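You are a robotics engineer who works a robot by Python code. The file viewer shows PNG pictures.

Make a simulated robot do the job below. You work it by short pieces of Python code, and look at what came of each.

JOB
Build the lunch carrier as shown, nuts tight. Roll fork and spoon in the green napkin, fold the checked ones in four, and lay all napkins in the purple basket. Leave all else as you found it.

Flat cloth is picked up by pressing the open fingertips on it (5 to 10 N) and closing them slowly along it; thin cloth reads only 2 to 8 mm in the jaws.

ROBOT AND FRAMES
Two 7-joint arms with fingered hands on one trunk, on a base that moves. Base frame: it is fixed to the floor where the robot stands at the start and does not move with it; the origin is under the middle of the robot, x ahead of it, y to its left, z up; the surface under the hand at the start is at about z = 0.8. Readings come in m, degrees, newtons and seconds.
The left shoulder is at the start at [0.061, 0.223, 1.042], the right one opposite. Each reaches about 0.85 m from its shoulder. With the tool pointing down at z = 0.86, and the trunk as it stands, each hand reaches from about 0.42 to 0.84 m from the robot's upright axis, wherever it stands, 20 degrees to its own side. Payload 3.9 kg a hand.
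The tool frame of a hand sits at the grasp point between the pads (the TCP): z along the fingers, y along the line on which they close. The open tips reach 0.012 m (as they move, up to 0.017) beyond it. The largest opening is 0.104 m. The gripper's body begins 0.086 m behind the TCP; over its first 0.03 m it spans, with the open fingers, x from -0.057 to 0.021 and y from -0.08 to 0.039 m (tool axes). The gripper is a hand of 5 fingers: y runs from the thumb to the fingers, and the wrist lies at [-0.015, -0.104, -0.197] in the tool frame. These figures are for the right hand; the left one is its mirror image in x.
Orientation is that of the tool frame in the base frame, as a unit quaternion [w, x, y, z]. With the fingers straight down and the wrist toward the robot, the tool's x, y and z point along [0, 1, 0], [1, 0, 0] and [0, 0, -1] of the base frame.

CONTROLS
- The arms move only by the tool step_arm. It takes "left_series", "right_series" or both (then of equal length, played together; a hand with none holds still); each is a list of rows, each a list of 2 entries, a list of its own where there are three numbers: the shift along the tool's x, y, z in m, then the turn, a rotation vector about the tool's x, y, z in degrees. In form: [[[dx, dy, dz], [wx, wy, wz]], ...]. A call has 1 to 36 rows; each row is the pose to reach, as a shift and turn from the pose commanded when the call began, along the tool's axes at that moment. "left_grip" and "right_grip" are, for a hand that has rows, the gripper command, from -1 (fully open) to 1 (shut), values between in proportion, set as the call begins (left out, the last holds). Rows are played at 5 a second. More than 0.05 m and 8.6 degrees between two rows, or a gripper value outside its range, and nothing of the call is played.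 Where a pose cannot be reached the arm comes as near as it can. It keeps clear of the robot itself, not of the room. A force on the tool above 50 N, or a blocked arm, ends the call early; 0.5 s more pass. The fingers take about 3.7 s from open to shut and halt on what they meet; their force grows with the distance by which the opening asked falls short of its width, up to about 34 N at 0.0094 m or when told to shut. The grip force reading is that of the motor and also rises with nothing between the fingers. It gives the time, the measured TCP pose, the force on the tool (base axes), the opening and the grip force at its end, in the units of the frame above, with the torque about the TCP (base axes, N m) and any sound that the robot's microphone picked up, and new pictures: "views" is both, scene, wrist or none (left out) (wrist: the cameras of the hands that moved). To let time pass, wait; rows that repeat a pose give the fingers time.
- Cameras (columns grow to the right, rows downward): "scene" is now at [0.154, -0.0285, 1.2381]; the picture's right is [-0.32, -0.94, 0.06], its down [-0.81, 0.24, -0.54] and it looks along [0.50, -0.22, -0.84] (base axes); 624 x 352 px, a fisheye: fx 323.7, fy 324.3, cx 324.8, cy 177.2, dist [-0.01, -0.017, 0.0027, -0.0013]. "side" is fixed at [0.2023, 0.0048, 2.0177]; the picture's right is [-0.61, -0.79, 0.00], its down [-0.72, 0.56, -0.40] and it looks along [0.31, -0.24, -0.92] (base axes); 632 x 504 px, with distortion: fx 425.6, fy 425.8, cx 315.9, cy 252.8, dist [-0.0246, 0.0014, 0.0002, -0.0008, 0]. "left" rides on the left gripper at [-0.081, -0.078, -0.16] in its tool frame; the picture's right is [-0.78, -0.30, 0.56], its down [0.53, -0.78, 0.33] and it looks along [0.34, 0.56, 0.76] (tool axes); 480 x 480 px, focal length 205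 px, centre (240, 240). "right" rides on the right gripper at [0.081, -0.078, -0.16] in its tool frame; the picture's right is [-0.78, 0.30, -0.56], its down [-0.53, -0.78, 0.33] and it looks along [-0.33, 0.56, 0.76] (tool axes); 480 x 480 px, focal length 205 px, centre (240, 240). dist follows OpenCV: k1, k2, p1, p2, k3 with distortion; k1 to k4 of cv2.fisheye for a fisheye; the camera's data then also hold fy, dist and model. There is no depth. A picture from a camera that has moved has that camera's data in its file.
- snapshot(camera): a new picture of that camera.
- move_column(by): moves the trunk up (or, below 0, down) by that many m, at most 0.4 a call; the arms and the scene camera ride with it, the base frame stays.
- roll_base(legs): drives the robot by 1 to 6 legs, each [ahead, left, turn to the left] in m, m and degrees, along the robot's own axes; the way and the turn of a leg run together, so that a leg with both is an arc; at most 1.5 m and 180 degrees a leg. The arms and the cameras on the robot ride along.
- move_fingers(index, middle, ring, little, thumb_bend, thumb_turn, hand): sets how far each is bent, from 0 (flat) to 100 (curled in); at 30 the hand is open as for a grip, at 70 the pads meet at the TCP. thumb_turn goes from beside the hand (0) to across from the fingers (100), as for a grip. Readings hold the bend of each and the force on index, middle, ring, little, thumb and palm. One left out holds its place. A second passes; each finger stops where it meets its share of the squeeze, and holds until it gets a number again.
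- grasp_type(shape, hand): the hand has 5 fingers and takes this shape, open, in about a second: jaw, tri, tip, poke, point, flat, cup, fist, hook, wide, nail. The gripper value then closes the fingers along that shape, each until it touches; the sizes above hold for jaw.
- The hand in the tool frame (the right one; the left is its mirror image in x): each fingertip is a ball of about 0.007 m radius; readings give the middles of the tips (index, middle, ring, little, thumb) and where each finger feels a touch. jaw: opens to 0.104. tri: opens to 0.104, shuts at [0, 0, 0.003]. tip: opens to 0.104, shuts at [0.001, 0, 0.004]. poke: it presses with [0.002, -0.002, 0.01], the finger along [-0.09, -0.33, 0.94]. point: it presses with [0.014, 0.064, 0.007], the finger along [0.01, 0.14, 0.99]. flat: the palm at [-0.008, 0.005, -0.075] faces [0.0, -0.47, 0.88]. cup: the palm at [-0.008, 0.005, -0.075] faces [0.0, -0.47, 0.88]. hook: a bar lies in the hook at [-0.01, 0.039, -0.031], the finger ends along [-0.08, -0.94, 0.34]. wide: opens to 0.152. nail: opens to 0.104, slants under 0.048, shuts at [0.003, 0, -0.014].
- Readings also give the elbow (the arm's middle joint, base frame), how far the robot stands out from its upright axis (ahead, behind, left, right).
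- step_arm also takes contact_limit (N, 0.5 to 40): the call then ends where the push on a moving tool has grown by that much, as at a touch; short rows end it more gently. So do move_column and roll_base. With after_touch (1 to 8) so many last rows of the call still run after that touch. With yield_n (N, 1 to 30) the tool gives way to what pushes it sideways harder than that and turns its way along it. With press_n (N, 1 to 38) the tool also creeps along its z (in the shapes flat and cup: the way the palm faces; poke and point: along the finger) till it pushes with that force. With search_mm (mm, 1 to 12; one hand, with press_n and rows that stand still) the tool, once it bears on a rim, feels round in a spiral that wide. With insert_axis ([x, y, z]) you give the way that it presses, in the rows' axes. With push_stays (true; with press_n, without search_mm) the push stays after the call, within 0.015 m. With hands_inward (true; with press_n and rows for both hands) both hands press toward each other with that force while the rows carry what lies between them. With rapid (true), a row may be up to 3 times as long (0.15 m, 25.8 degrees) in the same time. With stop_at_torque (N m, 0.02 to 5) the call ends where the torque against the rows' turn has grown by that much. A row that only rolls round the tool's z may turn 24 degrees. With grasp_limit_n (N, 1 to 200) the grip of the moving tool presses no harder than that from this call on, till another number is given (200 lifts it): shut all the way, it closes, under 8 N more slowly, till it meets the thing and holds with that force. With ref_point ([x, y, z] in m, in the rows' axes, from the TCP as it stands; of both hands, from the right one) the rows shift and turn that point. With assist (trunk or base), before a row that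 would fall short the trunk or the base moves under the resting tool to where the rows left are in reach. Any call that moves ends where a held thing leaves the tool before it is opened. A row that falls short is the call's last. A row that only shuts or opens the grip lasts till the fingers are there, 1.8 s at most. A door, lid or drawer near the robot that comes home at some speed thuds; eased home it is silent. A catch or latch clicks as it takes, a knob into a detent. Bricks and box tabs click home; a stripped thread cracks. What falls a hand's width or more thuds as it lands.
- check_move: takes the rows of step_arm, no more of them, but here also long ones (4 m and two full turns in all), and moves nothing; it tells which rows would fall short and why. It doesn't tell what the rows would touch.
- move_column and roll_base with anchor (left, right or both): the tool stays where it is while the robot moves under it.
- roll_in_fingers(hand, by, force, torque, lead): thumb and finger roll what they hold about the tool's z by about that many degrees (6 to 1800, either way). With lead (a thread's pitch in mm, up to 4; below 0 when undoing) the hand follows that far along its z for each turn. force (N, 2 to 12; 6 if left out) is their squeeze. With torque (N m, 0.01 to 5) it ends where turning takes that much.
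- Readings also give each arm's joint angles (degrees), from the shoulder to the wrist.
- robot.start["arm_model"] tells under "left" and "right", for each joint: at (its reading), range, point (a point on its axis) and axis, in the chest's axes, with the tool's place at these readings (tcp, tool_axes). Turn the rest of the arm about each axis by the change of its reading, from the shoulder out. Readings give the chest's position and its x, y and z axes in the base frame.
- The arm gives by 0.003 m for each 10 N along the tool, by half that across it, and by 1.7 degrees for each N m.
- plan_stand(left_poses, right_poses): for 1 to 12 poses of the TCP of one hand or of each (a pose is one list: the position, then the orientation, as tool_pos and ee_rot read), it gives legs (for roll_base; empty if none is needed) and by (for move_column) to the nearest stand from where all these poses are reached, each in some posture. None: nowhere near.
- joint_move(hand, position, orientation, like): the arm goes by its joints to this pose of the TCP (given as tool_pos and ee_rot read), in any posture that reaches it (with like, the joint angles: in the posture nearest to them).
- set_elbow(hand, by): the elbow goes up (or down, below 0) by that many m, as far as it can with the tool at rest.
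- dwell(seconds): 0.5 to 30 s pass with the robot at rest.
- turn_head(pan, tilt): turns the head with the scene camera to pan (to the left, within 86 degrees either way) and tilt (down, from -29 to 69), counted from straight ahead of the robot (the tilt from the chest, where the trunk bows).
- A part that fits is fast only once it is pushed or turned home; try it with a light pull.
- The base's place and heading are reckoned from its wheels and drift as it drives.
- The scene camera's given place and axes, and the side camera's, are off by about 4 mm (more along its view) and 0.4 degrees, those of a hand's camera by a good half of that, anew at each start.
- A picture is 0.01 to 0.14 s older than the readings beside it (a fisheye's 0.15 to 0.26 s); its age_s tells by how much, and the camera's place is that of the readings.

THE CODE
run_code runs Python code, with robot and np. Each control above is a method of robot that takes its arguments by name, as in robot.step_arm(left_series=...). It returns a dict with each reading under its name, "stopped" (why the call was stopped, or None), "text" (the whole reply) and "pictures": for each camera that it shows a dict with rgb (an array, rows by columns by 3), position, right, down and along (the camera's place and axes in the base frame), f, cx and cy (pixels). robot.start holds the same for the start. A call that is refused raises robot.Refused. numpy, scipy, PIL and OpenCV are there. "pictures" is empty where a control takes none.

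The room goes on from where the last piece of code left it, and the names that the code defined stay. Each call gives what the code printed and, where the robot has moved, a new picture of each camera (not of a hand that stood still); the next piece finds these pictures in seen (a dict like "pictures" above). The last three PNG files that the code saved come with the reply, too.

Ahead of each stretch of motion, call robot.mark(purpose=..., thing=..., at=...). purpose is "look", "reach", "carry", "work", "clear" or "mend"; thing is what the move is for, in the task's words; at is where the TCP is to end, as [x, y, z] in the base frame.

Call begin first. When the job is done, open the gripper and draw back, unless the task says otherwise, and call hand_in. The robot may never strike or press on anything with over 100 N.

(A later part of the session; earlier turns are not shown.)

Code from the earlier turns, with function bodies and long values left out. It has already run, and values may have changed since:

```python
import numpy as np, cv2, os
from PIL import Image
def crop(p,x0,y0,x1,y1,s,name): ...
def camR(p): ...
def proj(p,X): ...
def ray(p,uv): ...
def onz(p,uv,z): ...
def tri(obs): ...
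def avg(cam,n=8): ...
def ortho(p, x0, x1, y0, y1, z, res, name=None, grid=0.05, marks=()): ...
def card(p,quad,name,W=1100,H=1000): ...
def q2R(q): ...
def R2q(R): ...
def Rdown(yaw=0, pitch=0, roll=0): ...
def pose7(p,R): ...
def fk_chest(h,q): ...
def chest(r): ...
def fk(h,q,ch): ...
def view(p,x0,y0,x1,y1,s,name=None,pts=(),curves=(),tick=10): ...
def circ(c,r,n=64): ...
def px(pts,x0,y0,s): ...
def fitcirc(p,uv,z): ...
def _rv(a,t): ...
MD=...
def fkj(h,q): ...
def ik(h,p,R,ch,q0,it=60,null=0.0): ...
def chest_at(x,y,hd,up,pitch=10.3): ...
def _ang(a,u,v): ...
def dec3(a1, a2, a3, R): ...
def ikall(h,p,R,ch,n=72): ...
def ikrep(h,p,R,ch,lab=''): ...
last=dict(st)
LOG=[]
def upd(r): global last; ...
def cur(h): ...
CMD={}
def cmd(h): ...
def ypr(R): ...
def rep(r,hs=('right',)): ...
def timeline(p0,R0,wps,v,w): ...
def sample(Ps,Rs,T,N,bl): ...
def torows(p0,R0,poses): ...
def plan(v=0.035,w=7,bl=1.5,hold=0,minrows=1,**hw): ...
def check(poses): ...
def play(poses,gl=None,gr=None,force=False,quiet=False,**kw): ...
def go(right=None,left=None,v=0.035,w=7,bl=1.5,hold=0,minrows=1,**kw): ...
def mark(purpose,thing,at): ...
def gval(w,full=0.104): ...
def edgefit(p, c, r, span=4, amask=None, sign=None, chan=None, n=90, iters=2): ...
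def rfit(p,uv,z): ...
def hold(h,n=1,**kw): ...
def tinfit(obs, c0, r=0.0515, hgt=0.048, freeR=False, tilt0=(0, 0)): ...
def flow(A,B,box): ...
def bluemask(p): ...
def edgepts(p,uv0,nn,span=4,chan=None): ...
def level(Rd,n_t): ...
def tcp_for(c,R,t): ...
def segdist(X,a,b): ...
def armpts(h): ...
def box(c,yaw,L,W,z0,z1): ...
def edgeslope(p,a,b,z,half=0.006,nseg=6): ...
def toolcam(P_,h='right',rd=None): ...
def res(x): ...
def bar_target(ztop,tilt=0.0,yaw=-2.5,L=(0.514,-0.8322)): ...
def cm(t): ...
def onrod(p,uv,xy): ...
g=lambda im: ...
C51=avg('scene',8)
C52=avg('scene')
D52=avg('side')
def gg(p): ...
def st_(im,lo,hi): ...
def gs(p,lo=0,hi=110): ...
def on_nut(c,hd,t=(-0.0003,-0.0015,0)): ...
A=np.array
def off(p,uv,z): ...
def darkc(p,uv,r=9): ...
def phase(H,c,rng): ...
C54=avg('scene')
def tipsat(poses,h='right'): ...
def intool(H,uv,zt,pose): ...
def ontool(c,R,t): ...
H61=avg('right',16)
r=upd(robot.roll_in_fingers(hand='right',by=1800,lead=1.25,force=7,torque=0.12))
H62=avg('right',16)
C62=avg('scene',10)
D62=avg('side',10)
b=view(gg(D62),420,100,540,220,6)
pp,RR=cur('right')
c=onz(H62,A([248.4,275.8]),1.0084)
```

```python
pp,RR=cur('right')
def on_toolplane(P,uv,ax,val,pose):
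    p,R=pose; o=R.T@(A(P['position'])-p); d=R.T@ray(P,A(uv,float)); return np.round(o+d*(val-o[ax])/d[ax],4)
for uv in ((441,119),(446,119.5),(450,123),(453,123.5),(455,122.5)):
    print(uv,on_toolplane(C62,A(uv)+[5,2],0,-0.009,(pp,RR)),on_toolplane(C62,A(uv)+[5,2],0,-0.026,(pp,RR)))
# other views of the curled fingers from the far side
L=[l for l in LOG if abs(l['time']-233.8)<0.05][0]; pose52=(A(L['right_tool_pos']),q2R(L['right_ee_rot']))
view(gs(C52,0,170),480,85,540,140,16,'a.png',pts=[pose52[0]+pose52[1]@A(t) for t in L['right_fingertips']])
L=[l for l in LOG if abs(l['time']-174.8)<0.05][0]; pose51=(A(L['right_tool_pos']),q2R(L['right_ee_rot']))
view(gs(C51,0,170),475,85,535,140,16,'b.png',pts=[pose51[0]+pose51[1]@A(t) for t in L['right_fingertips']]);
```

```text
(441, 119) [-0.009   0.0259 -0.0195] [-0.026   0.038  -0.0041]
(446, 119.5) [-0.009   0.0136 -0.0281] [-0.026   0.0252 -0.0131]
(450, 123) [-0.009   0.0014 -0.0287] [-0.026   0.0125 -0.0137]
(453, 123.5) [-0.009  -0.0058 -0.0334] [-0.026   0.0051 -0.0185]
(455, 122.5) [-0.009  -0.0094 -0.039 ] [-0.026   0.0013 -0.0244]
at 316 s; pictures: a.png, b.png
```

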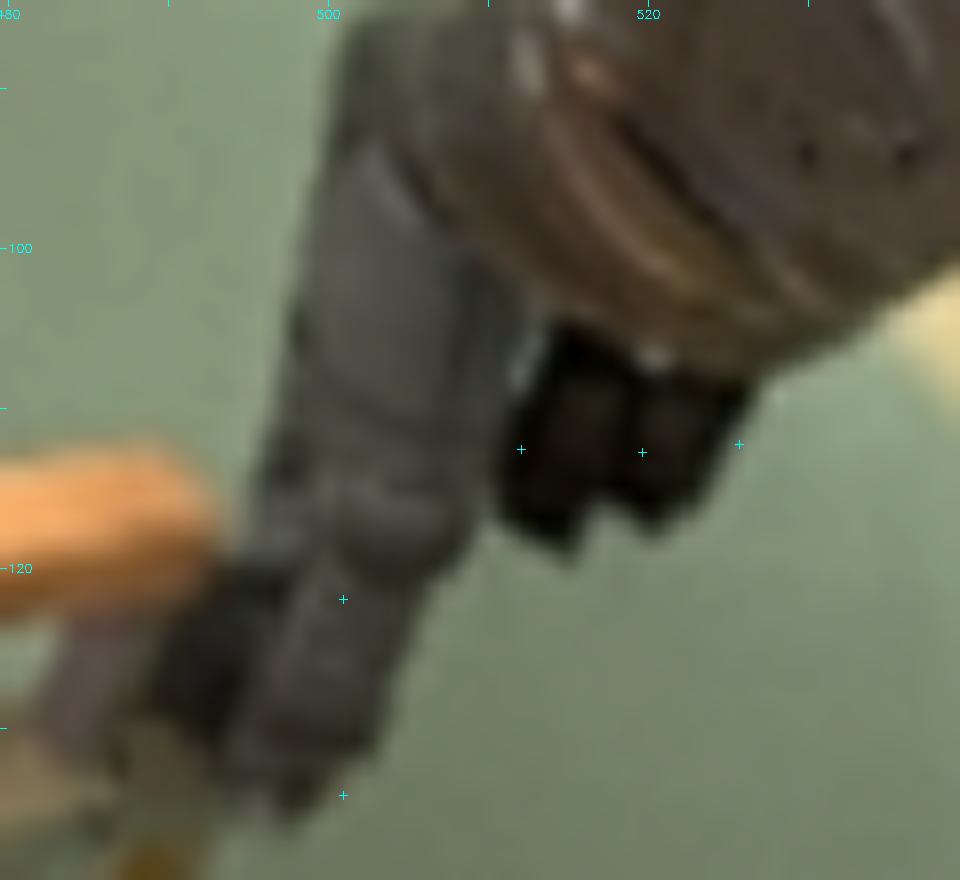

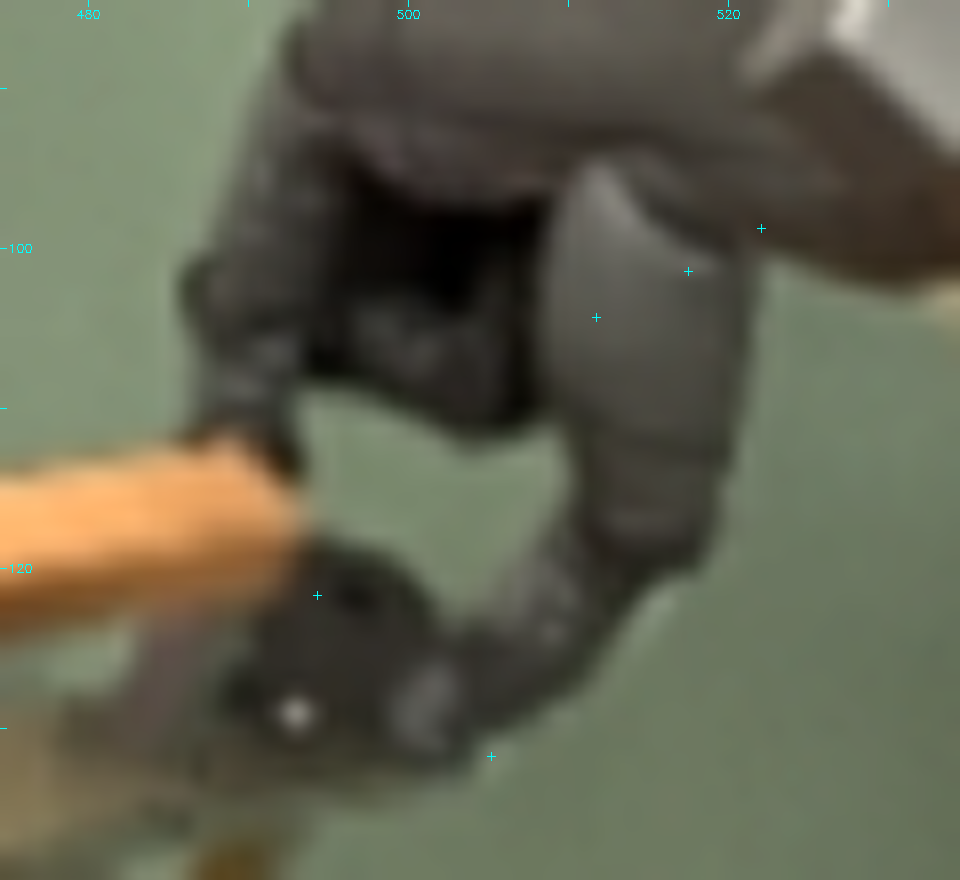

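```python
CMD.pop('right',None)
nutL=A([0.5243,-0.8313,1.0095])
pp,RR=cur('right')
mark('mend','second nut',nutL)
hold('right',1,gr=gval(0.042),quiet=True); print(last['right_fingertips'],last['right_finger forces'])
r=go(right=[(A([0.5215,-0.8275,1.0085]),Rdown(12),0.006),(nutL,Rdown(24)),(nutL,Rdown(38))],w=8,bl=1)
H63=avg('right',16); pp,RR=cur('right'); view(gs(H63,0,150),195,240,275,320,10,'a.png');
```

```text
[[0.0, 0.028, 0.0038], [-0.0081, -0.004, -0.048], [-0.0245, -0.0074, -0.0543], [-0.0373, -0.0083, -0.0612], [-0.0002, -0.0292, 0.0023]] [0.0, 0.1, 0.1, 0.0, 0.0, 0.1]
t 319.4 stopped: None
   * right joints allow a turn about the tool's z of : [190.0, -140.0]
  right [0.5252, -0.8315, 1.0087] ypr [37.9  0.2  0.1] F [-0.7, -0.1, -0.5] M [0.05, -0.13, -0.05] w 0.0417 gf 0.1
     ff [0.0, 0.1, 0.1, 0.1, 0.0, 0.0] q [58.8, 82.1, -53.1, 95.0, 104.1, -62.2, -30.3] elb [0.153, -0.948, 1.181]
at 319 s; pictures: scene, right, side, a.png
```

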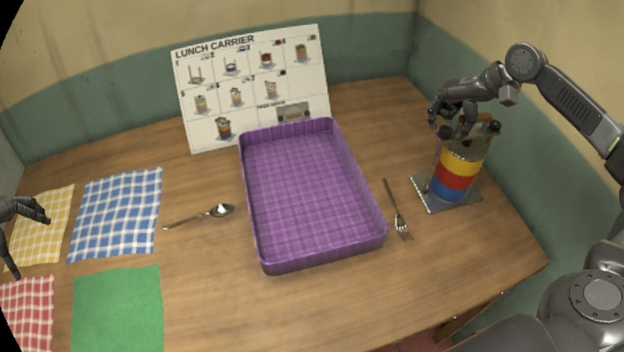

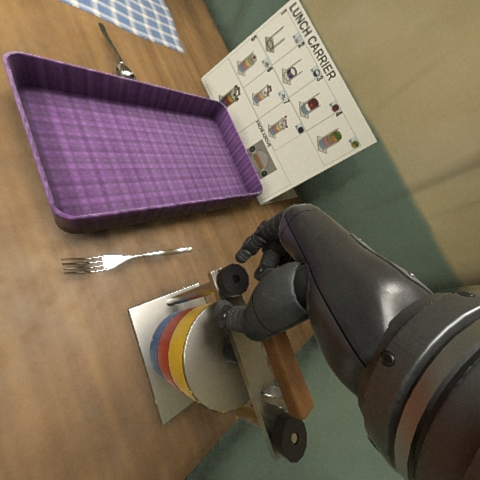

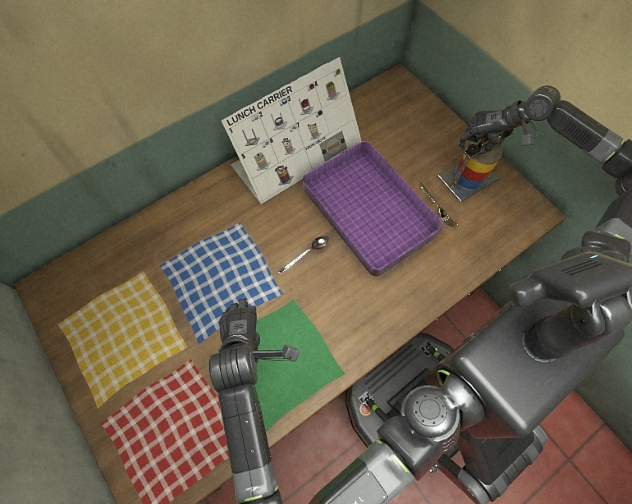

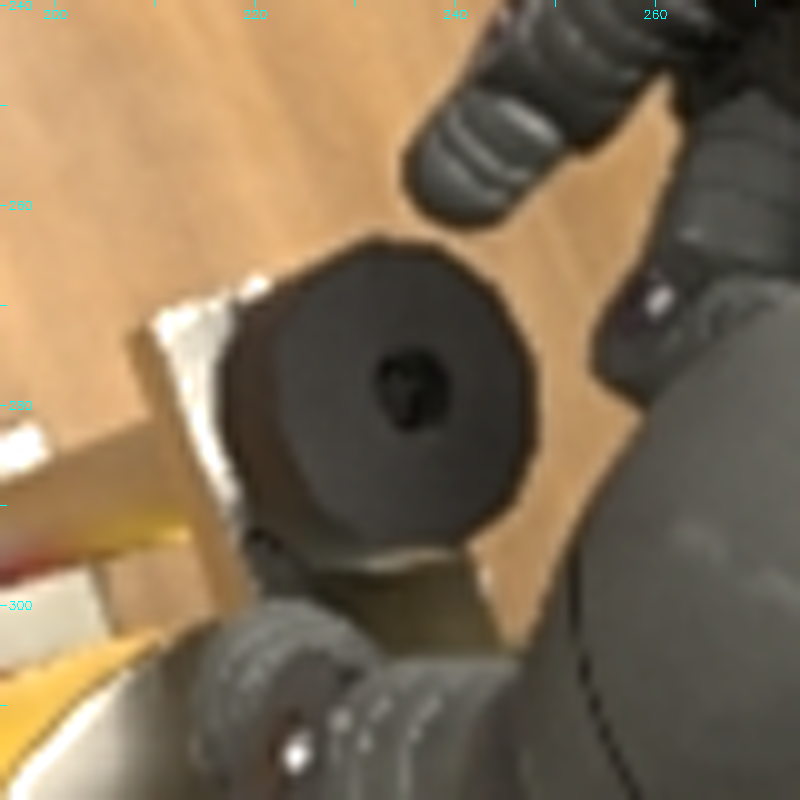

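```python
mark('work','second nut',cur('right')[0])
Z=[[0,0,0],[0,0,0]]
def brief(r,lab=''):
    print(lab,r['time'],r['right_tool_pos'],'hd',ypr(q2R(r['right_ee_rot'])),'F',r['right_ft_force'],'M',r['right_moment'],'w',r['right_grip_width'],'ff',r['right_finger forces'],'tips',r['right_fingertips'][0],r['right_fingertips'][4],r['stopped'])
r=upd(robot.step_arm(right_series=[Z],right_grip=1,grasp_limit_n=9)); brief(r,'shut')
r=upd(robot.step_arm(right_series=[[[0,0,0],[0,0,a]] for a in (12,27,42,57,72)],stop_at_torque=0.12)); brief(r,'turn'); CMD.pop('right',None)
H64=avg('right',12); view(gs(H64,0,150),195,240,275,320,10,'a.png');
```

```text
shut 321.2 [0.5254, -0.8313, 1.0082] hd [37.8  0.1  0.1] F [1.1, -0.2, -0.3] M [0.09, -0.12, -0.06] w 0.0257 ff [8.8, 0.0, 0.1, 0.0, 7.2, 0.0] tips [-0.0003, 0.0173, 0.0037] [-0.0001, -0.02, 0.0033] None
turn 322.8 [0.5251, -0.8328, 1.0111] hd [-18.6   0.6  -0.3] F [-0.7, 0.6, 0.0] M [-0.15, -0.1, -0.01] w 0.0215 ff [7.7, 0.0, 5.3, 0.1, 8.3, 0.0] tips [0.0005, 0.0163, 0.0043] [0.0016, -0.0209, 0.0031] stopped in row 5 (right hand): the torque grew by the amount asked; the commanded pose is now the measured one
at 323 s; pictures: scene, right, side, a.png
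```

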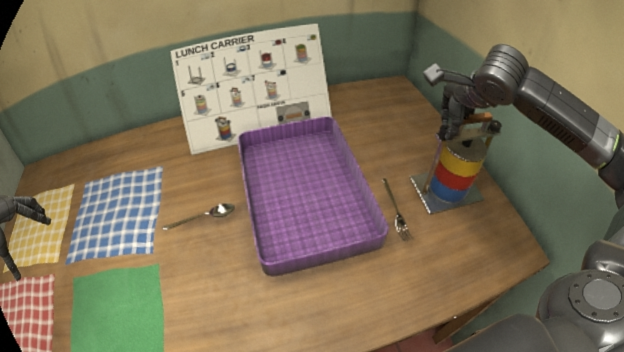

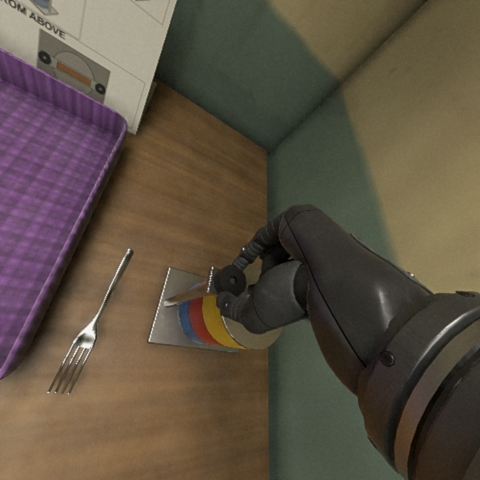

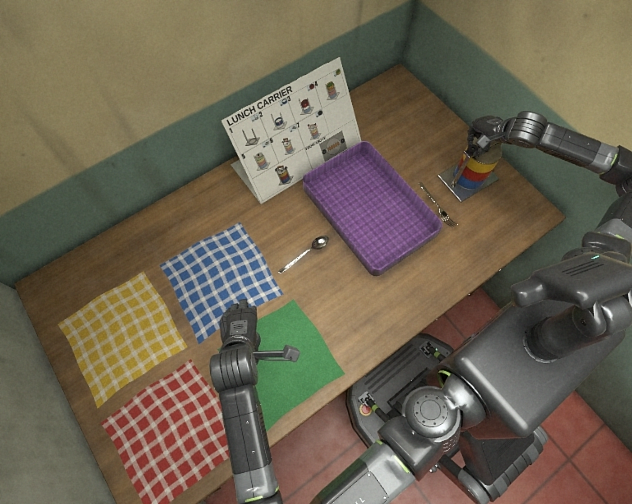

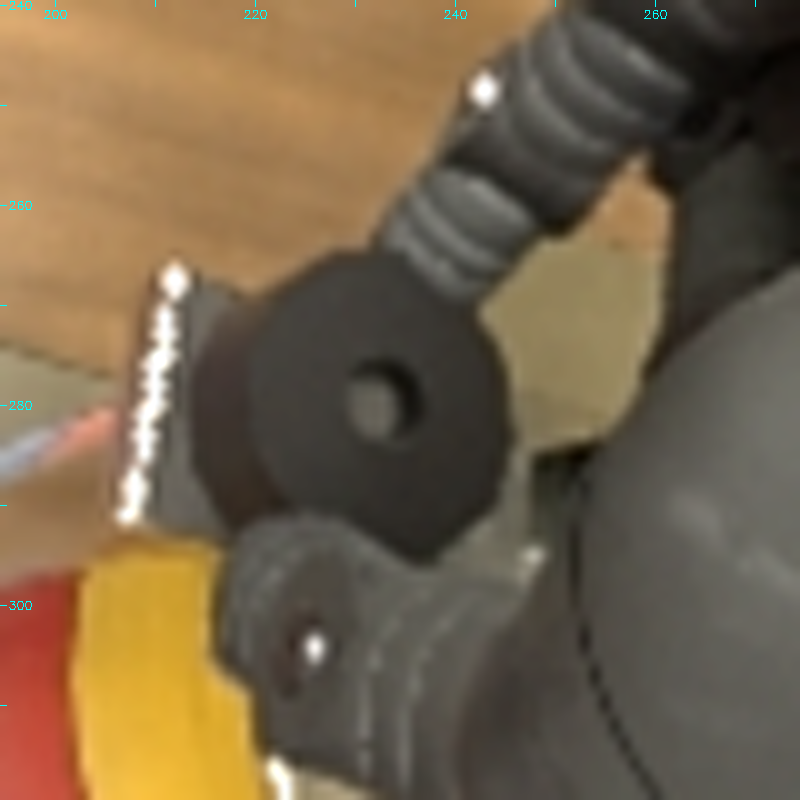

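```python
print(onz(H63,A([235.7,278.4]),1.008),onz(H64,A([233.0,279.6]),1.0078))
gc=A([0,-0.0013,0.0035]); nutL=A([0.5241,-0.8316,1.0052])
def lean(hd,roll=-12,c=None):
    R=Rdown(hd,0,roll); return ((nutL if c is None else c)-R@gc,R)
CMD.pop('right',None)
P={'right':[lean(-18.6,-6,nutL+[0,0,0.002]),lean(-17,-12,nutL+[0,0,0.001])]+[lean(h) for h in np.linspace(-17,40,8)[1:]]}
print(check(P))
r=play(P,gr=gval(0.036),quiet=True); brief(r,'back')
r=hold('right',1,gr=1,quiet=True); brief(r,'shut')
r=play({'right':[lean(h) for h in np.linspace(40,-26,9)[1:]]},stop_at_torque=0.1,quiet=True); brief(r,'turn')
H65=avg('right',12); view(gs(H65,0,150),195,240,275,320,10,'a.png');
```

```text
[ 0.5243 -0.8323  1.008 ] [ 0.5236 -0.832   1.0078]
every row is in reach
back 325.0 [0.5254, -0.8296, 1.0081] hd [ 39.9   0.3 -11.9] F [-0.5, 0.0, 0.1] M [0.0, -0.06, -0.03] w 0.0355 ff [0.0, 0.0, 0.0, 0.1, 0.0, 0.0] tips [-0.0006, 0.0253, 0.0039] [0.0007, -0.0271, 0.0031] None
shut 326.4 [0.5255, -0.83, 1.0079] hd [ 39.8   0.2 -11.8] F [-1.0, -0.5, 0.0] M [0.04, -0.07, -0.01] w 0.0257 ff [8.8, 0.0, 0.0, 0.1, 9.3, 0.0] tips [0.001, 0.0189, 0.0036] [0.0001, -0.0209, 0.0029] None
turn 328.5 [0.5259, -0.8315, 1.008] hd [-26.4  -0.1 -11.7] F [-2.7, -0.3, -0.1] M [-0.02, -0.08, 0.03] w 0.025 ff [6.8, 0.1, 0.0, 0.1, 8.4, 0.0] tips [0.0004, 0.0169, 0.0032] [0.0001, -0.0209, 0.0029] None
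at 328 s; pictures: scene, right, side, a.png
```

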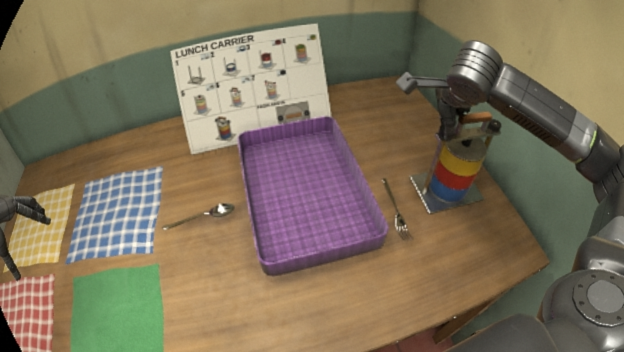

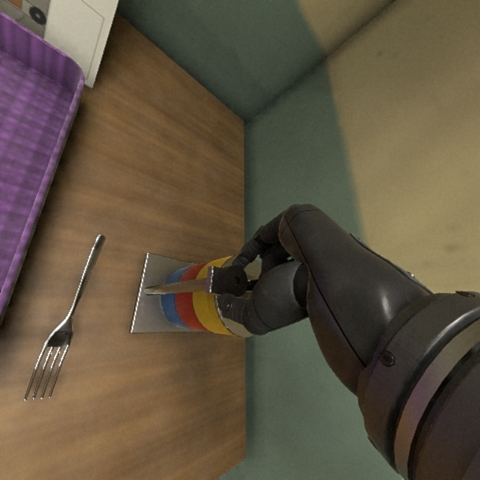

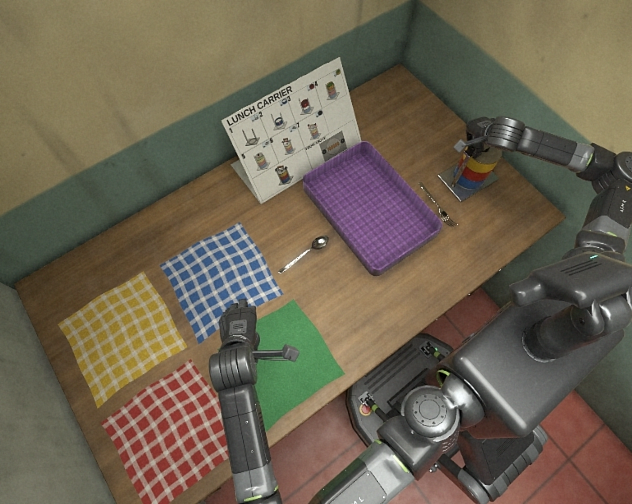

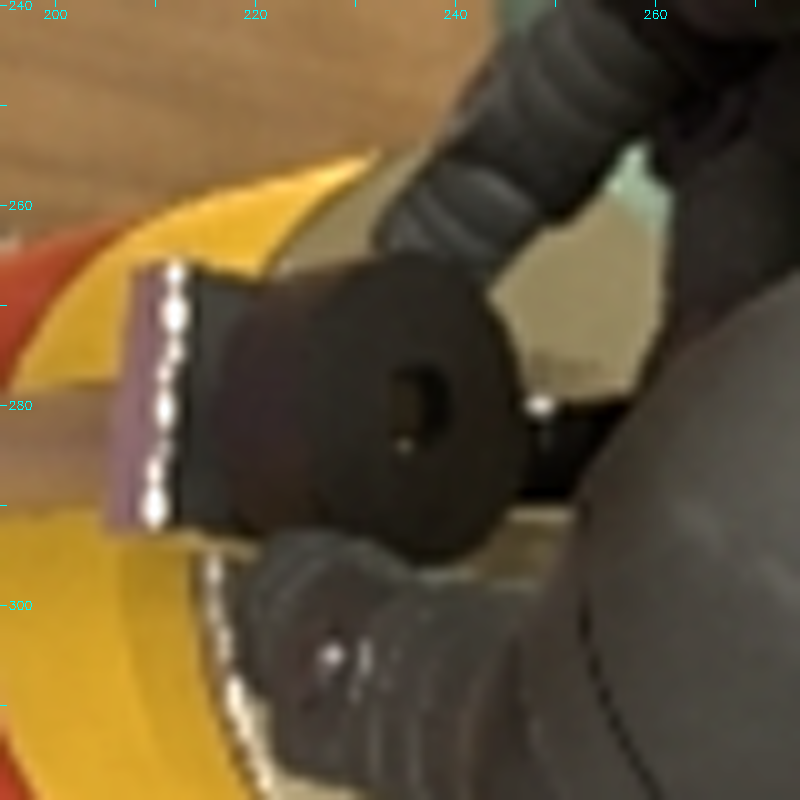

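```python
nutL=nutL+[-0.0008,-0.0002,0]
def stroke(lim=9,tq=0.1):
    global nutL
    nutL=nutL-[0,0,0.00022]
    h0=ypr(cmd('right')[1])[0]; n=int(np.ceil((40-h0)/8.3))
    r=play({'right':[cmd('right')]+[lean(h) for h in np.linspace(h0,40,n+1)[1:]]},gr=gval(0.036),quiet=True,force=True)
    if r['stopped'] or max(r['right_finger forces'])>1: brief(r,'BACK'); return False
    r=hold('right',1,gr=1,grasp_limit_n=lim,quiet=True)
    r=play({'right':[lean(h) for h in np.linspace(40,-26,9)[1:]]},stop_at_torque=tq,quiet=True,force=True); brief(r,'turn')
    return not r['stopped'] and r['right_finger forces'][2]<1 and np.linalg.norm(r['right_ft_force'])<5
for i in range(9):
    if not stroke(): break
print(i)
H66=avg('right',12); view(gs(H66,0,150),195,240,275,320,10,'a.png');
```

```text
turn 335.1 [0.5255, -0.8306, 1.0079] hd [-26.1  -0.1 -11.9] F [-1.9, 2.1, -0.5] M [-0.05, -0.05, 0.01] w 0.0246 ff [6.8, 0.1, 0.0, 0.0, 9.1, 0.0] tips [0.0006, 0.0186, 0.0041] [-0.0003, -0.0201, 0.0029] None
turn 341.8 [0.5257, -0.8303, 1.0081] hd [-26.4  -0.1 -11.5] F [-0.9, 1.8, 0.0] M [0.02, -0.03, 0.03] w 0.0215 ff [7.6, 0.0, 0.1, 0.0, 9.1, 0.0] tips [0.0019, 0.0172, 0.0038] [-0.0003, -0.0202, 0.0038] None
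turn 349.5 [0.526, -0.831, 1.0075] hd [-25.9  -0.3 -11.9] F [0.2, 1.9, -0.5] M [-0.08, -0.1, 0.0] w 0.025 ff [7.7, 0.1, 0.1, 0.0, 7.7, 0.0] tips [-0.0003, 0.0189, 0.004] [-0.0001, -0.021, 0.0032] None
turn 357.1 [0.5259, -0.8309, 1.0072] hd [-26.1  -0.2 -11.6] F [0.7, 1.5, -0.1] M [-0.02, -0.07, 0.03] w 0.0238 ff [8.8, 0.0, 0.1, 0.1, 8.3, 0.0] tips [-0.0001, 0.0163, 0.0035] [0.0014, -0.0203, 0.0032] None
turn 363.7 [0.5259, -0.831, 1.0074] hd [-26.5  -0.  -11.6] F [-0.4, 0.3, -0.2] M [-0.04, -0.05, 0.01] w 0.0238 ff [5.6, 0.1, 0.0, 0.0, 5.8, 0.0] tips [0.0009, 0.0181, 0.0042] [-0.0006, -0.0204, 0.0026] None
turn 370.4 [0.5259, -0.8311, 1.0071] hd [-26.3  -0.3 -11.7] F [0.4, 0.4, 0.1] M [-0.05, -0.07, 0.03] w 0.025 ff [3.2, 0.1, 0.3, 0.0, 2.6, 0.0] tips [-0.0002, 0.0185, 0.004] [0.0002, -0.0215, 0.0033] None
turn 377.2 [0.5261, -0.8309, 1.0065] hd [-26.4  -0.  -12. ] F [0.3, 1.3, -0.5] M [-0.07, -0.06, 0.02] w 0.0254 ff [8.1, 0.0, 0.7, 0.1, 8.2, 0.0] tips [0.0004, 0.0175, 0.0043] [-0.0006, -0.0216, 0.0032] None
turn 385.1 [0.5264, -0.8307, 1.0064] hd [-26.   -0.3 -11.9] F [0.0, 2.2, -0.2] M [-0.05, -0.06, 0.03] w 0.0207 ff [8.4, 0.1, 0.7, 0.0, 9.0, 0.0] tips [0.0005, 0.0172, 0.0042] [-0.0011, -0.0208, 0.0025] None
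turn 392.1 [0.5258, -0.8311, 1.0065] hd [-26.4  -0.3 -11.6] F [-1.1, 0.8, -0.6] M [-0.12, -0.05, 0.04] w 0.0238 ff [7.1, 0.0, 0.7, 0.0, 8.1, 0.0] tips [-0.0004, 0.0174, 0.004] [-0.0008, -0.0212, 0.003] None
8
at 392 s; pictures: scene, side, a.png
```

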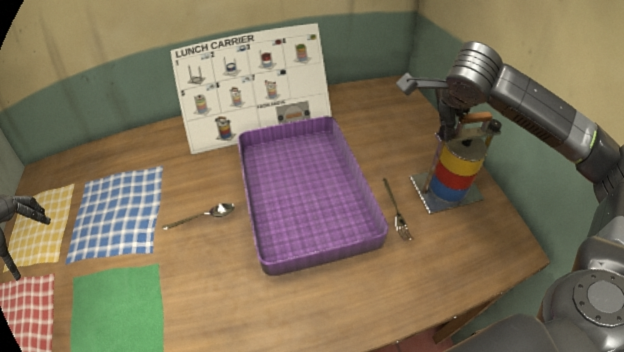

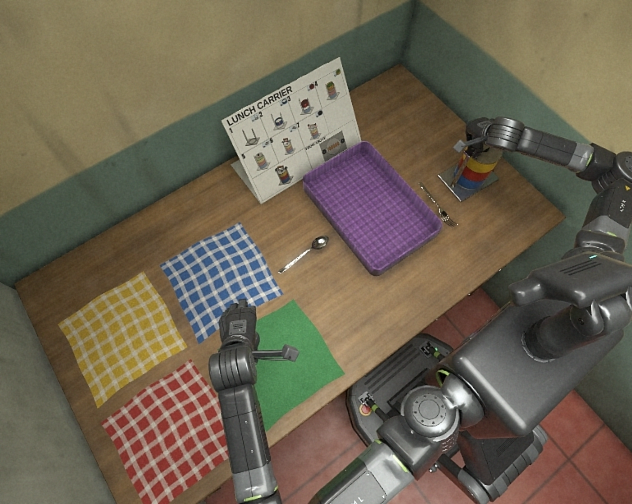

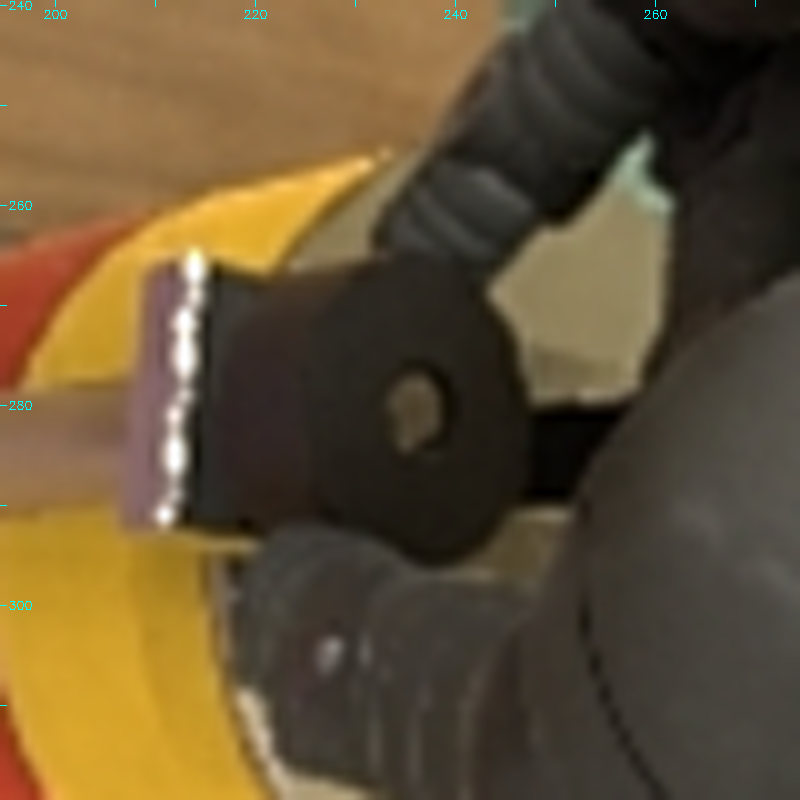

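```python
print(last['time'],cur('right')[0],nutL)
nutL=nutL+[0,0,0.0006]
for i in range(4):
    nutL=nutL+[0,0,0.00022]
    if not stroke(): break
print(i)
H67=avg('right',12); view(gs(H67,0,150),195,240,275,320,10,'a.png');
```

```text
392.1 [ 0.5258 -0.8311  1.0065] [ 0.5233 -0.8318  1.0032]
t 399.7 stopped: stopped in row 8 (right hand): the torque grew by the amount asked; the commanded pose is now the measured one
   * right_touch : [[0.0007, 0.0138, 0.0037], None, None, None, [0.0016, -0.0155, 0.0033]]
   * right joints allow a turn about the tool's z of : [130.0, -200.0]
   * stopped in row 8 (right hand) : the torque grew by the amount asked; the commanded pose is now the measured one
  right [0.5254, -0.8303, 1.0069] ypr [-14.3  -0.2 -11.5] F [-0.4, 1.3, -0.3] M [0.01, -0.11, 0.1] w 0.0246 gf 9.6
     ff [8.8, 0.1, 0.1, 0.1, 8.5, 0.0] q [60.1, 77.2, -54.9, 115.5, 51.4, -80.7, 47.1] elb [0.177, -0.941, 1.168]
turn 399.7 [0.5254, -0.8303, 1.0069] hd [-14.3  -0.2 -11.5] F [-0.4, 1.3, -0.3] M [0.01, -0.11, 0.1] w 0.0246 ff [8.8, 0.1, 0.1, 0.1, 8.5, 0.0] tips [0.0012, 0.0193, 0.0041] [-0.0006, -0.0207, 0.0024] stopped in row 8 (right hand): the torque grew by the amount asked; the commanded pose is now the measured one
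0
at 400 s; pictures: scene, right, side, a.png
```

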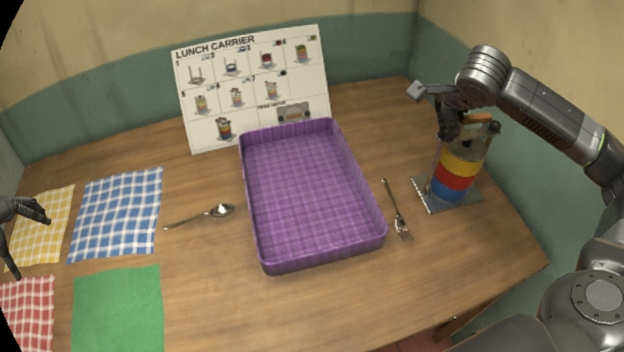

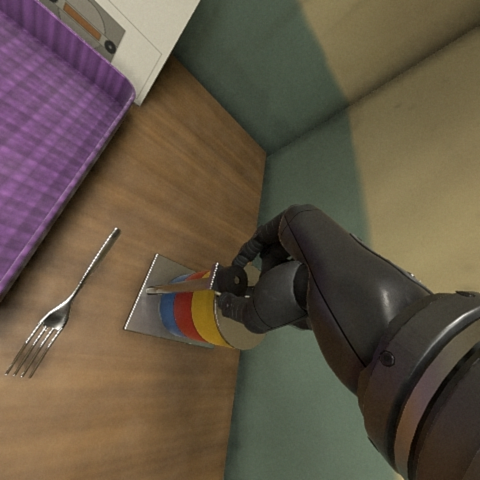

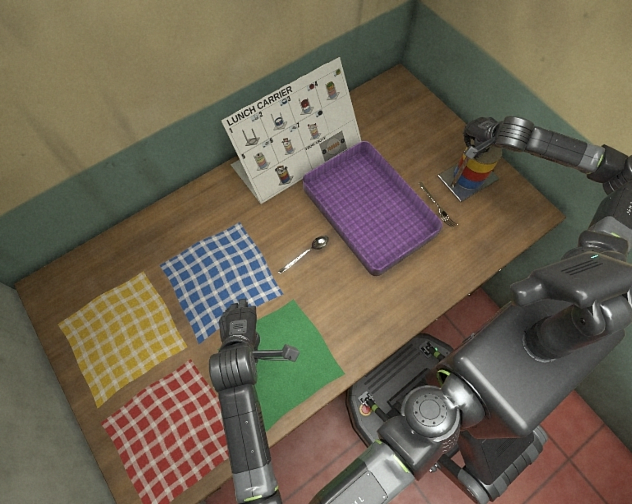

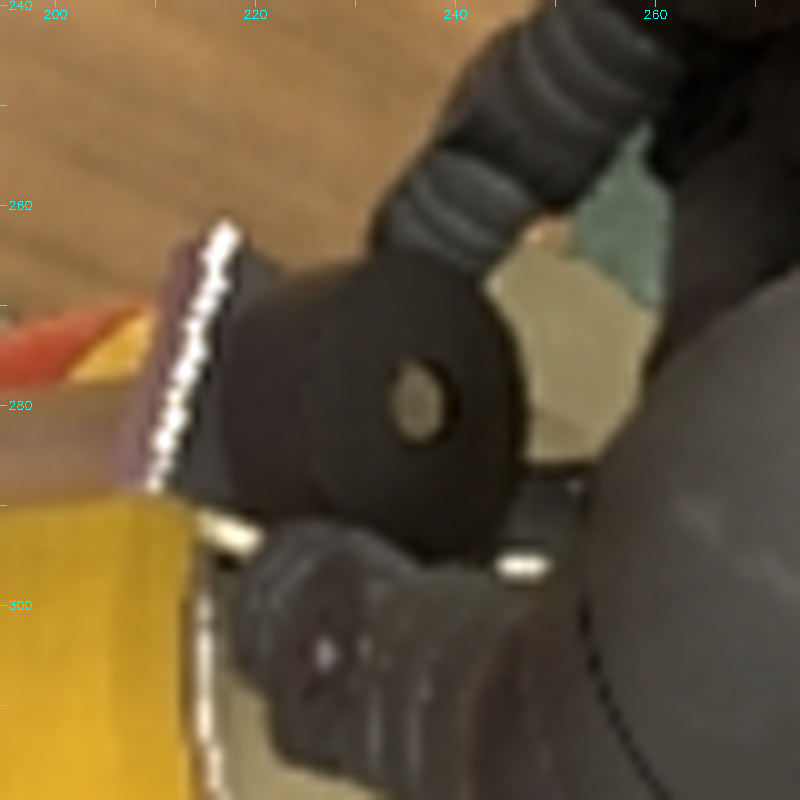

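```python
h0=ypr(cmd('right')[1])[0]; n=int(np.ceil((38-h0)/8.3))
nutL=A([0.5238,-0.8312,1.0034])
r=play({'right':[cmd('right')]+[lean(h) for h in np.linspace(h0,38,n+1)[1:]]},gr=gval(0.036),quiet=True,force=True); brief(r,'back')
r=hold('right',1,gr=1,grasp_limit_n=22,quiet=True); brief(r,'shut')
H68=avg('right',12)
r=play({'right':[lean(h) for h in np.arange(34,-23,-4)]},stop_at_torque=0.31,quiet=True,force=True); brief(r,'turn')
H69=avg('right',12); C69=avg('scene',8)
Image.fromarray(np.hstack([view(gs(H,0,150),195,240,275,320,10) for H in (H68,H69)])).save('a.png')
```

```text
back 402.6 [0.5247, -0.8297, 1.0069] hd [ 37.8   0.2 -12.1] F [-0.4, 0.0, 0.2] M [0.0, -0.04, -0.02] w 0.0347 ff [0.1, 0.0, 0.0, 0.1, 0.0, 0.0] tips [-0.0002, 0.0254, 0.0038] [-0.0005, -0.0255, 0.0031] None
shut 403.9 [0.5243, -0.8296, 1.0063] hd [ 37.7   0.1 -12. ] F [-0.9, 0.4, 0.2] M [0.01, -0.04, 0.05] w 0.0195 ff [20.8, 0.0, 0.0, 0.0, 20.9, 0.0] tips [-0.0001, 0.0179, 0.0035] [-0.0012, -0.0191, 0.0034] None
t 407.2 stopped: stopped in row 10 (right hand): the torque grew by the amount asked; the commanded pose is now the measured one
   * right_touch : [[0.0018, 0.0137, 0.0042], None, None, None, [0.0008, -0.0143, 0.0032]]
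   * right joints allow a turn about the tool's z of : [70.0, -190.0]
   * stopped in row 10 (right hand) : the torque grew by the amount asked; the commanded pose is now the measured one
  right [0.5254, -0.8306, 1.0064] ypr [  3.2   0.6 -11.8] F [-0.3, 0.4, -0.1] M [0.0, -0.13, 0.3] w 0.0207 gf 21.7
     ff [25.4, 0.0, 0.0, 0.0, 25.0, 0.0] q [56.2, 82.4, -52.4, 115.0, 59.4, -66.3, 28.6] elb [0.15, -0.948, 1.18]
turn 407.2 [0.5254, -0.8306, 1.0064] hd [  3.2   0.6 -11.8] F [-0.3, 0.4, -0.1] M [0.0, -0.13, 0.3] w 0.0207 ff [25.4, 0.0, 0.0, 0.0, 25.0, 0.0] tips [0.0023, 0.0172, 0.0045] [-0.0012, -0.0191, 0.0034] stopped in row 10 (right hand): the torque grew by the amount asked; the commanded pose is now the measured one
at 407 s; pictures: scene, right, side, a.png
```

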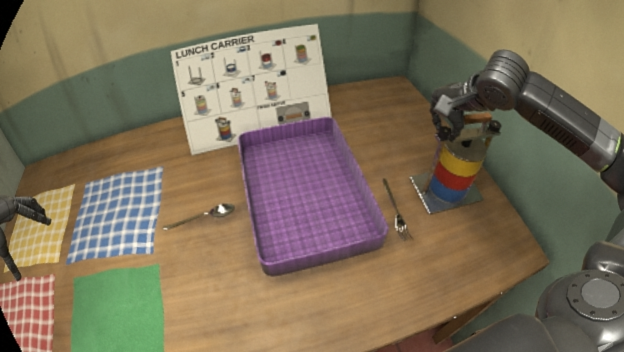

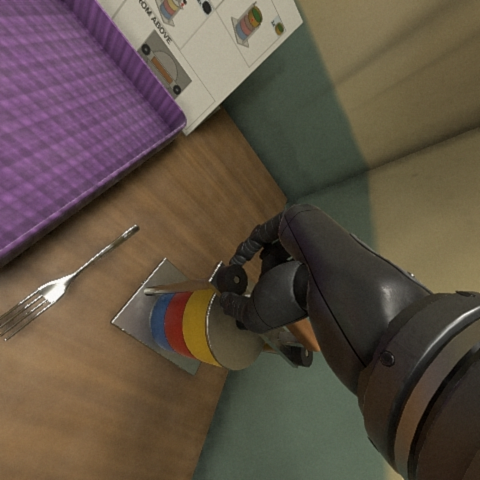

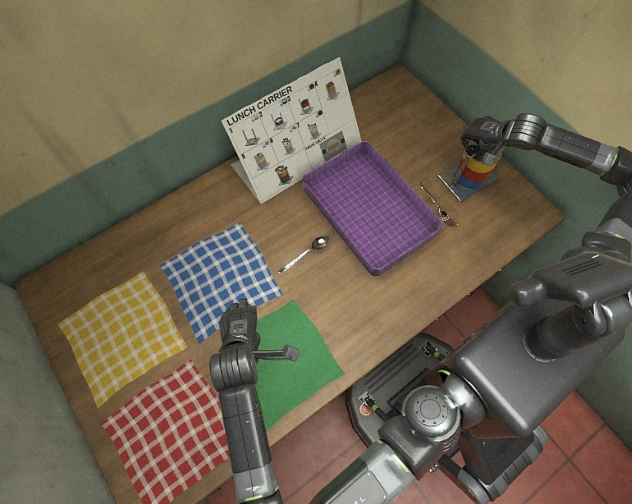

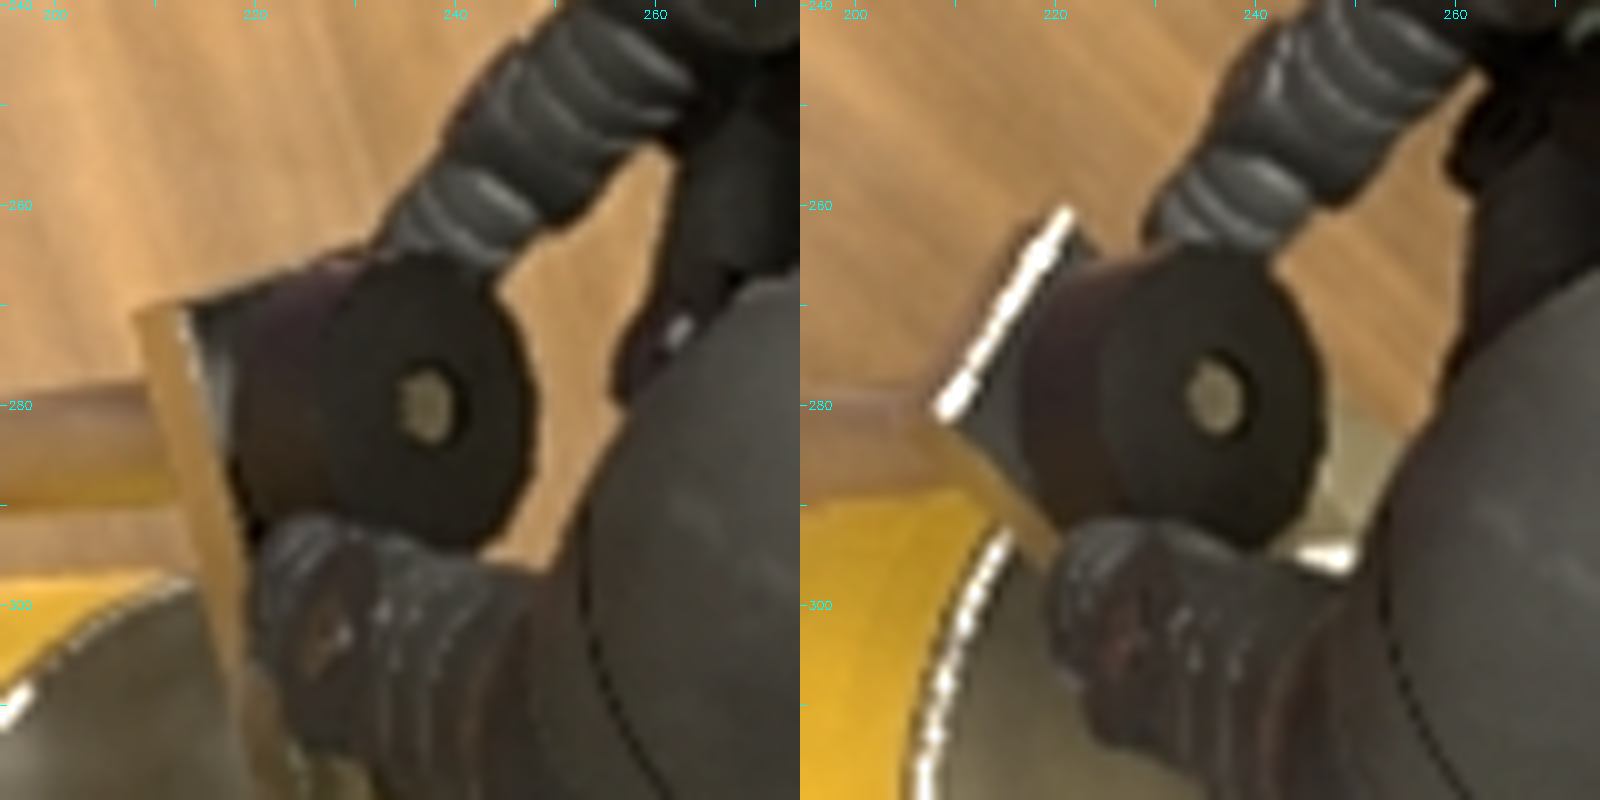

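```python
ims=[ortho(H,0.38,0.64,-0.84,-0.64,0.805,0.0004,grid=0.02) for H in (H63,H64,H65)]
Image.fromarray(np.hstack(ims)).save('a.png')
view(H65,10,220,130,410,5,'b.png'); view(H61,65,220,215,285,8,'c.png');
```

```text
at 407 s; pictures: a.png, b.png, c.png
```

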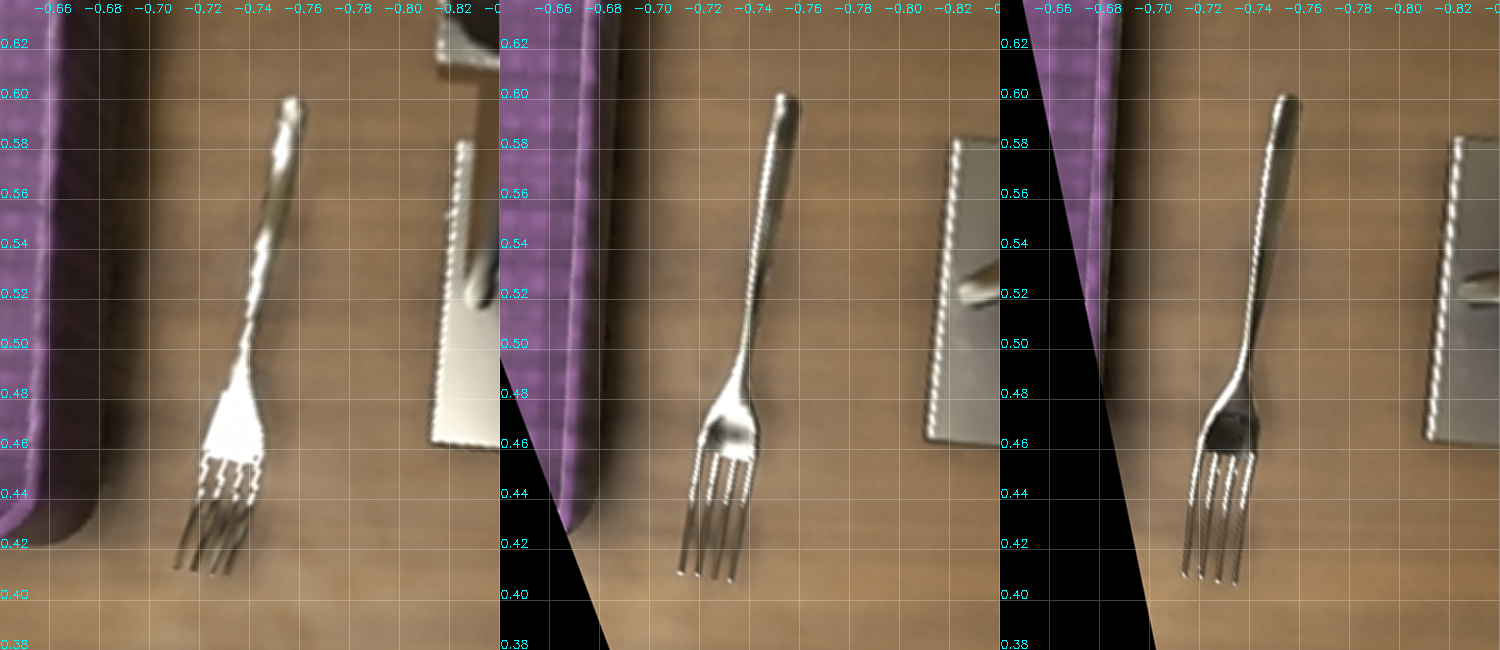

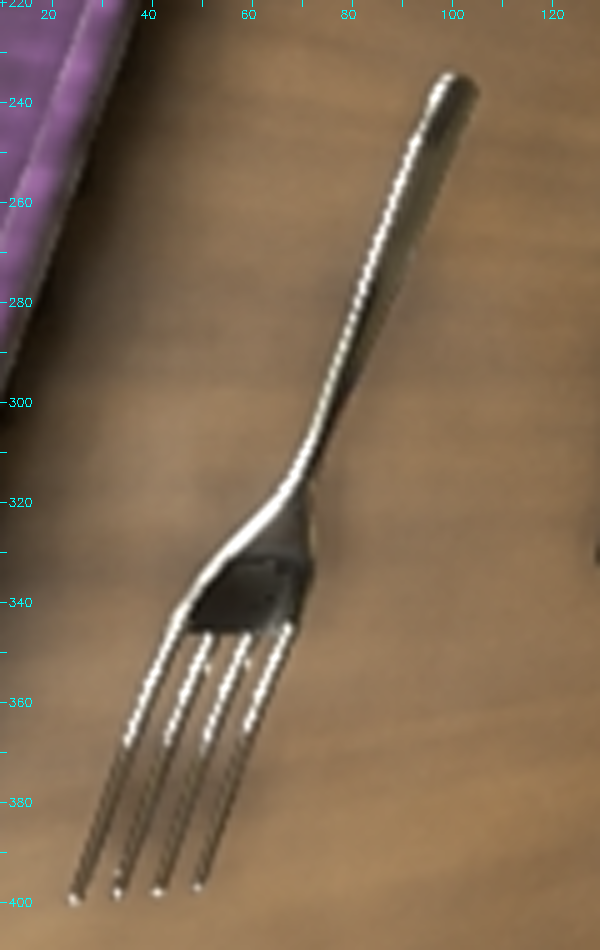

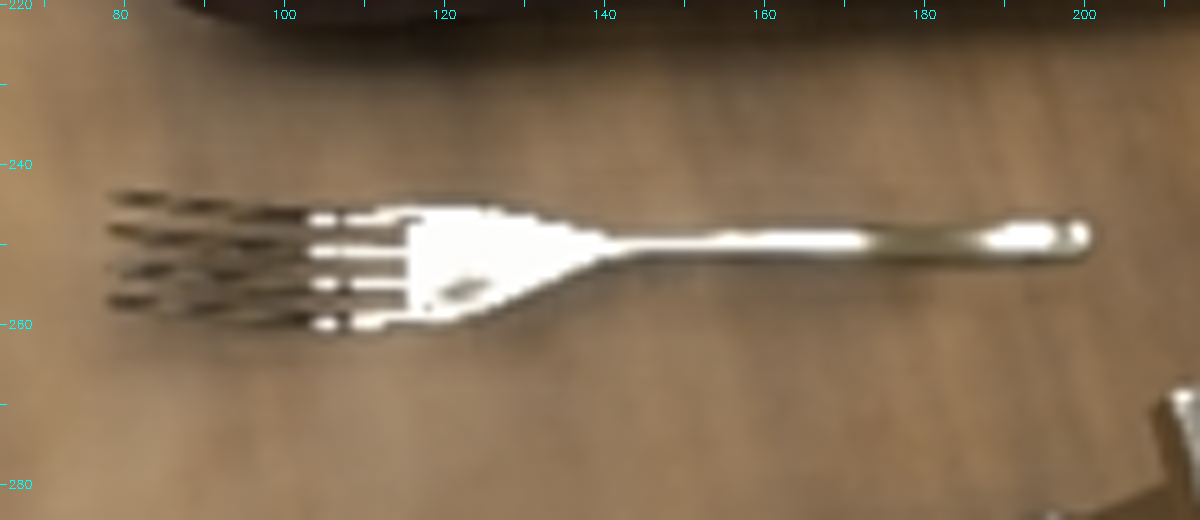

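```python
for uv in ((504,131),(511,127),(518,120),(520,113),(521.5,105),(522,100),(530,102),(486,103),(487,110),(492,88)):
    print(uv,on_toolplane(C51,A(uv,float)+[4.5,2],0,0.0,pose51))
print(tri([(H63,proj(H63,A([0.51,-0.6585,0.805]))),(H65,proj(H65,A([0.53,-0.6765,0.805])))]))
ch=chest(last)
F=A([0.508,-0.740,0.806])
for h in ('right','left'):
    for hd in (-99.5,-85,80.5):
        for pit in (0,-10):
            ikrep(h,F,Rdown(hd,pit),ch,'%s %d %d'%(h,hd,pit))
print(MD['right']['rg'])
```

```text
(504, 131) [ 0.     -0.0289 -0.0001]
(511, 127) [ 0.     -0.0407 -0.0218]
(518, 120) [ 0.     -0.0489 -0.0485]
(520, 113) [ 0.     -0.0462 -0.0654]
(521.5, 105) [ 0.     -0.0416 -0.0831]
(522, 100) [ 0.     -0.0379 -0.0934]
(530, 102) [ 0.     -0.057  -0.1027]
(486, 103) [ 0.      0.0447 -0.0235]
(487, 110) [ 0.      0.0351 -0.0104]
(492, 88) [ 0.      0.0437 -0.0664]
(array([ 0.5172, -0.6716,  0.8218]), [array([8.9, 1.7]), array([-12.2,  11.4])])
   right -99 0 21 mg 16 [  78.   44. -109.   93.   62.  -97.  156.] elb [ 0.33 -0.84  1.14] range y [-0.84 -0.52] z [0.9  1.23]
   right -99 -10 24 mg 21 [  75.   50. -102.   95.   63.  -91.  151.] elb [ 0.31 -0.86  1.14] range y [-0.87 -0.52] z [0.9  1.25]
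   right -85 0 28 mg 23 [  83.   45. -117.   99.   57.  -90.  149.] elb [ 0.33 -0.85  1.16] range y [-0.86 -0.51] z [0.89 1.24]
   right -85 -10 34 mg 30 [  81.   52. -110.   99.   60.  -84.  142.] elb [ 0.3  -0.87  1.16] range y [-0.88 -0.51] z [0.9  1.24]
   right 80 0 40 mg 52 [ 49.  62. -66.  80. 112. -61. -80.] elb [ 0.22 -0.91  1.1 ] range y [-0.91 -0.57] z [0.93 1.23]
   right 80 -10 44 mg 58 [ 63.  62. -85.  84. 106. -57. -69.] elb [ 0.24 -0.9   1.13] range y [-0.9  -0.54] z [0.93 1.25]
   left -99 0 NONE
   left -99 -10 NONE
   left -85 0 NONE
   left -85 -10 NONE
   left 80 0 NONE
   left 80 -10 NONE
[[ -66.  170.]
 [ -23.  147.]
 [-147.  147.]
 [   2.  144.]
 [-164.  164.]
 [-115.  115.]
 [-172.  172.]]
at 407 s; pictures: none, as the robot has not moved
```

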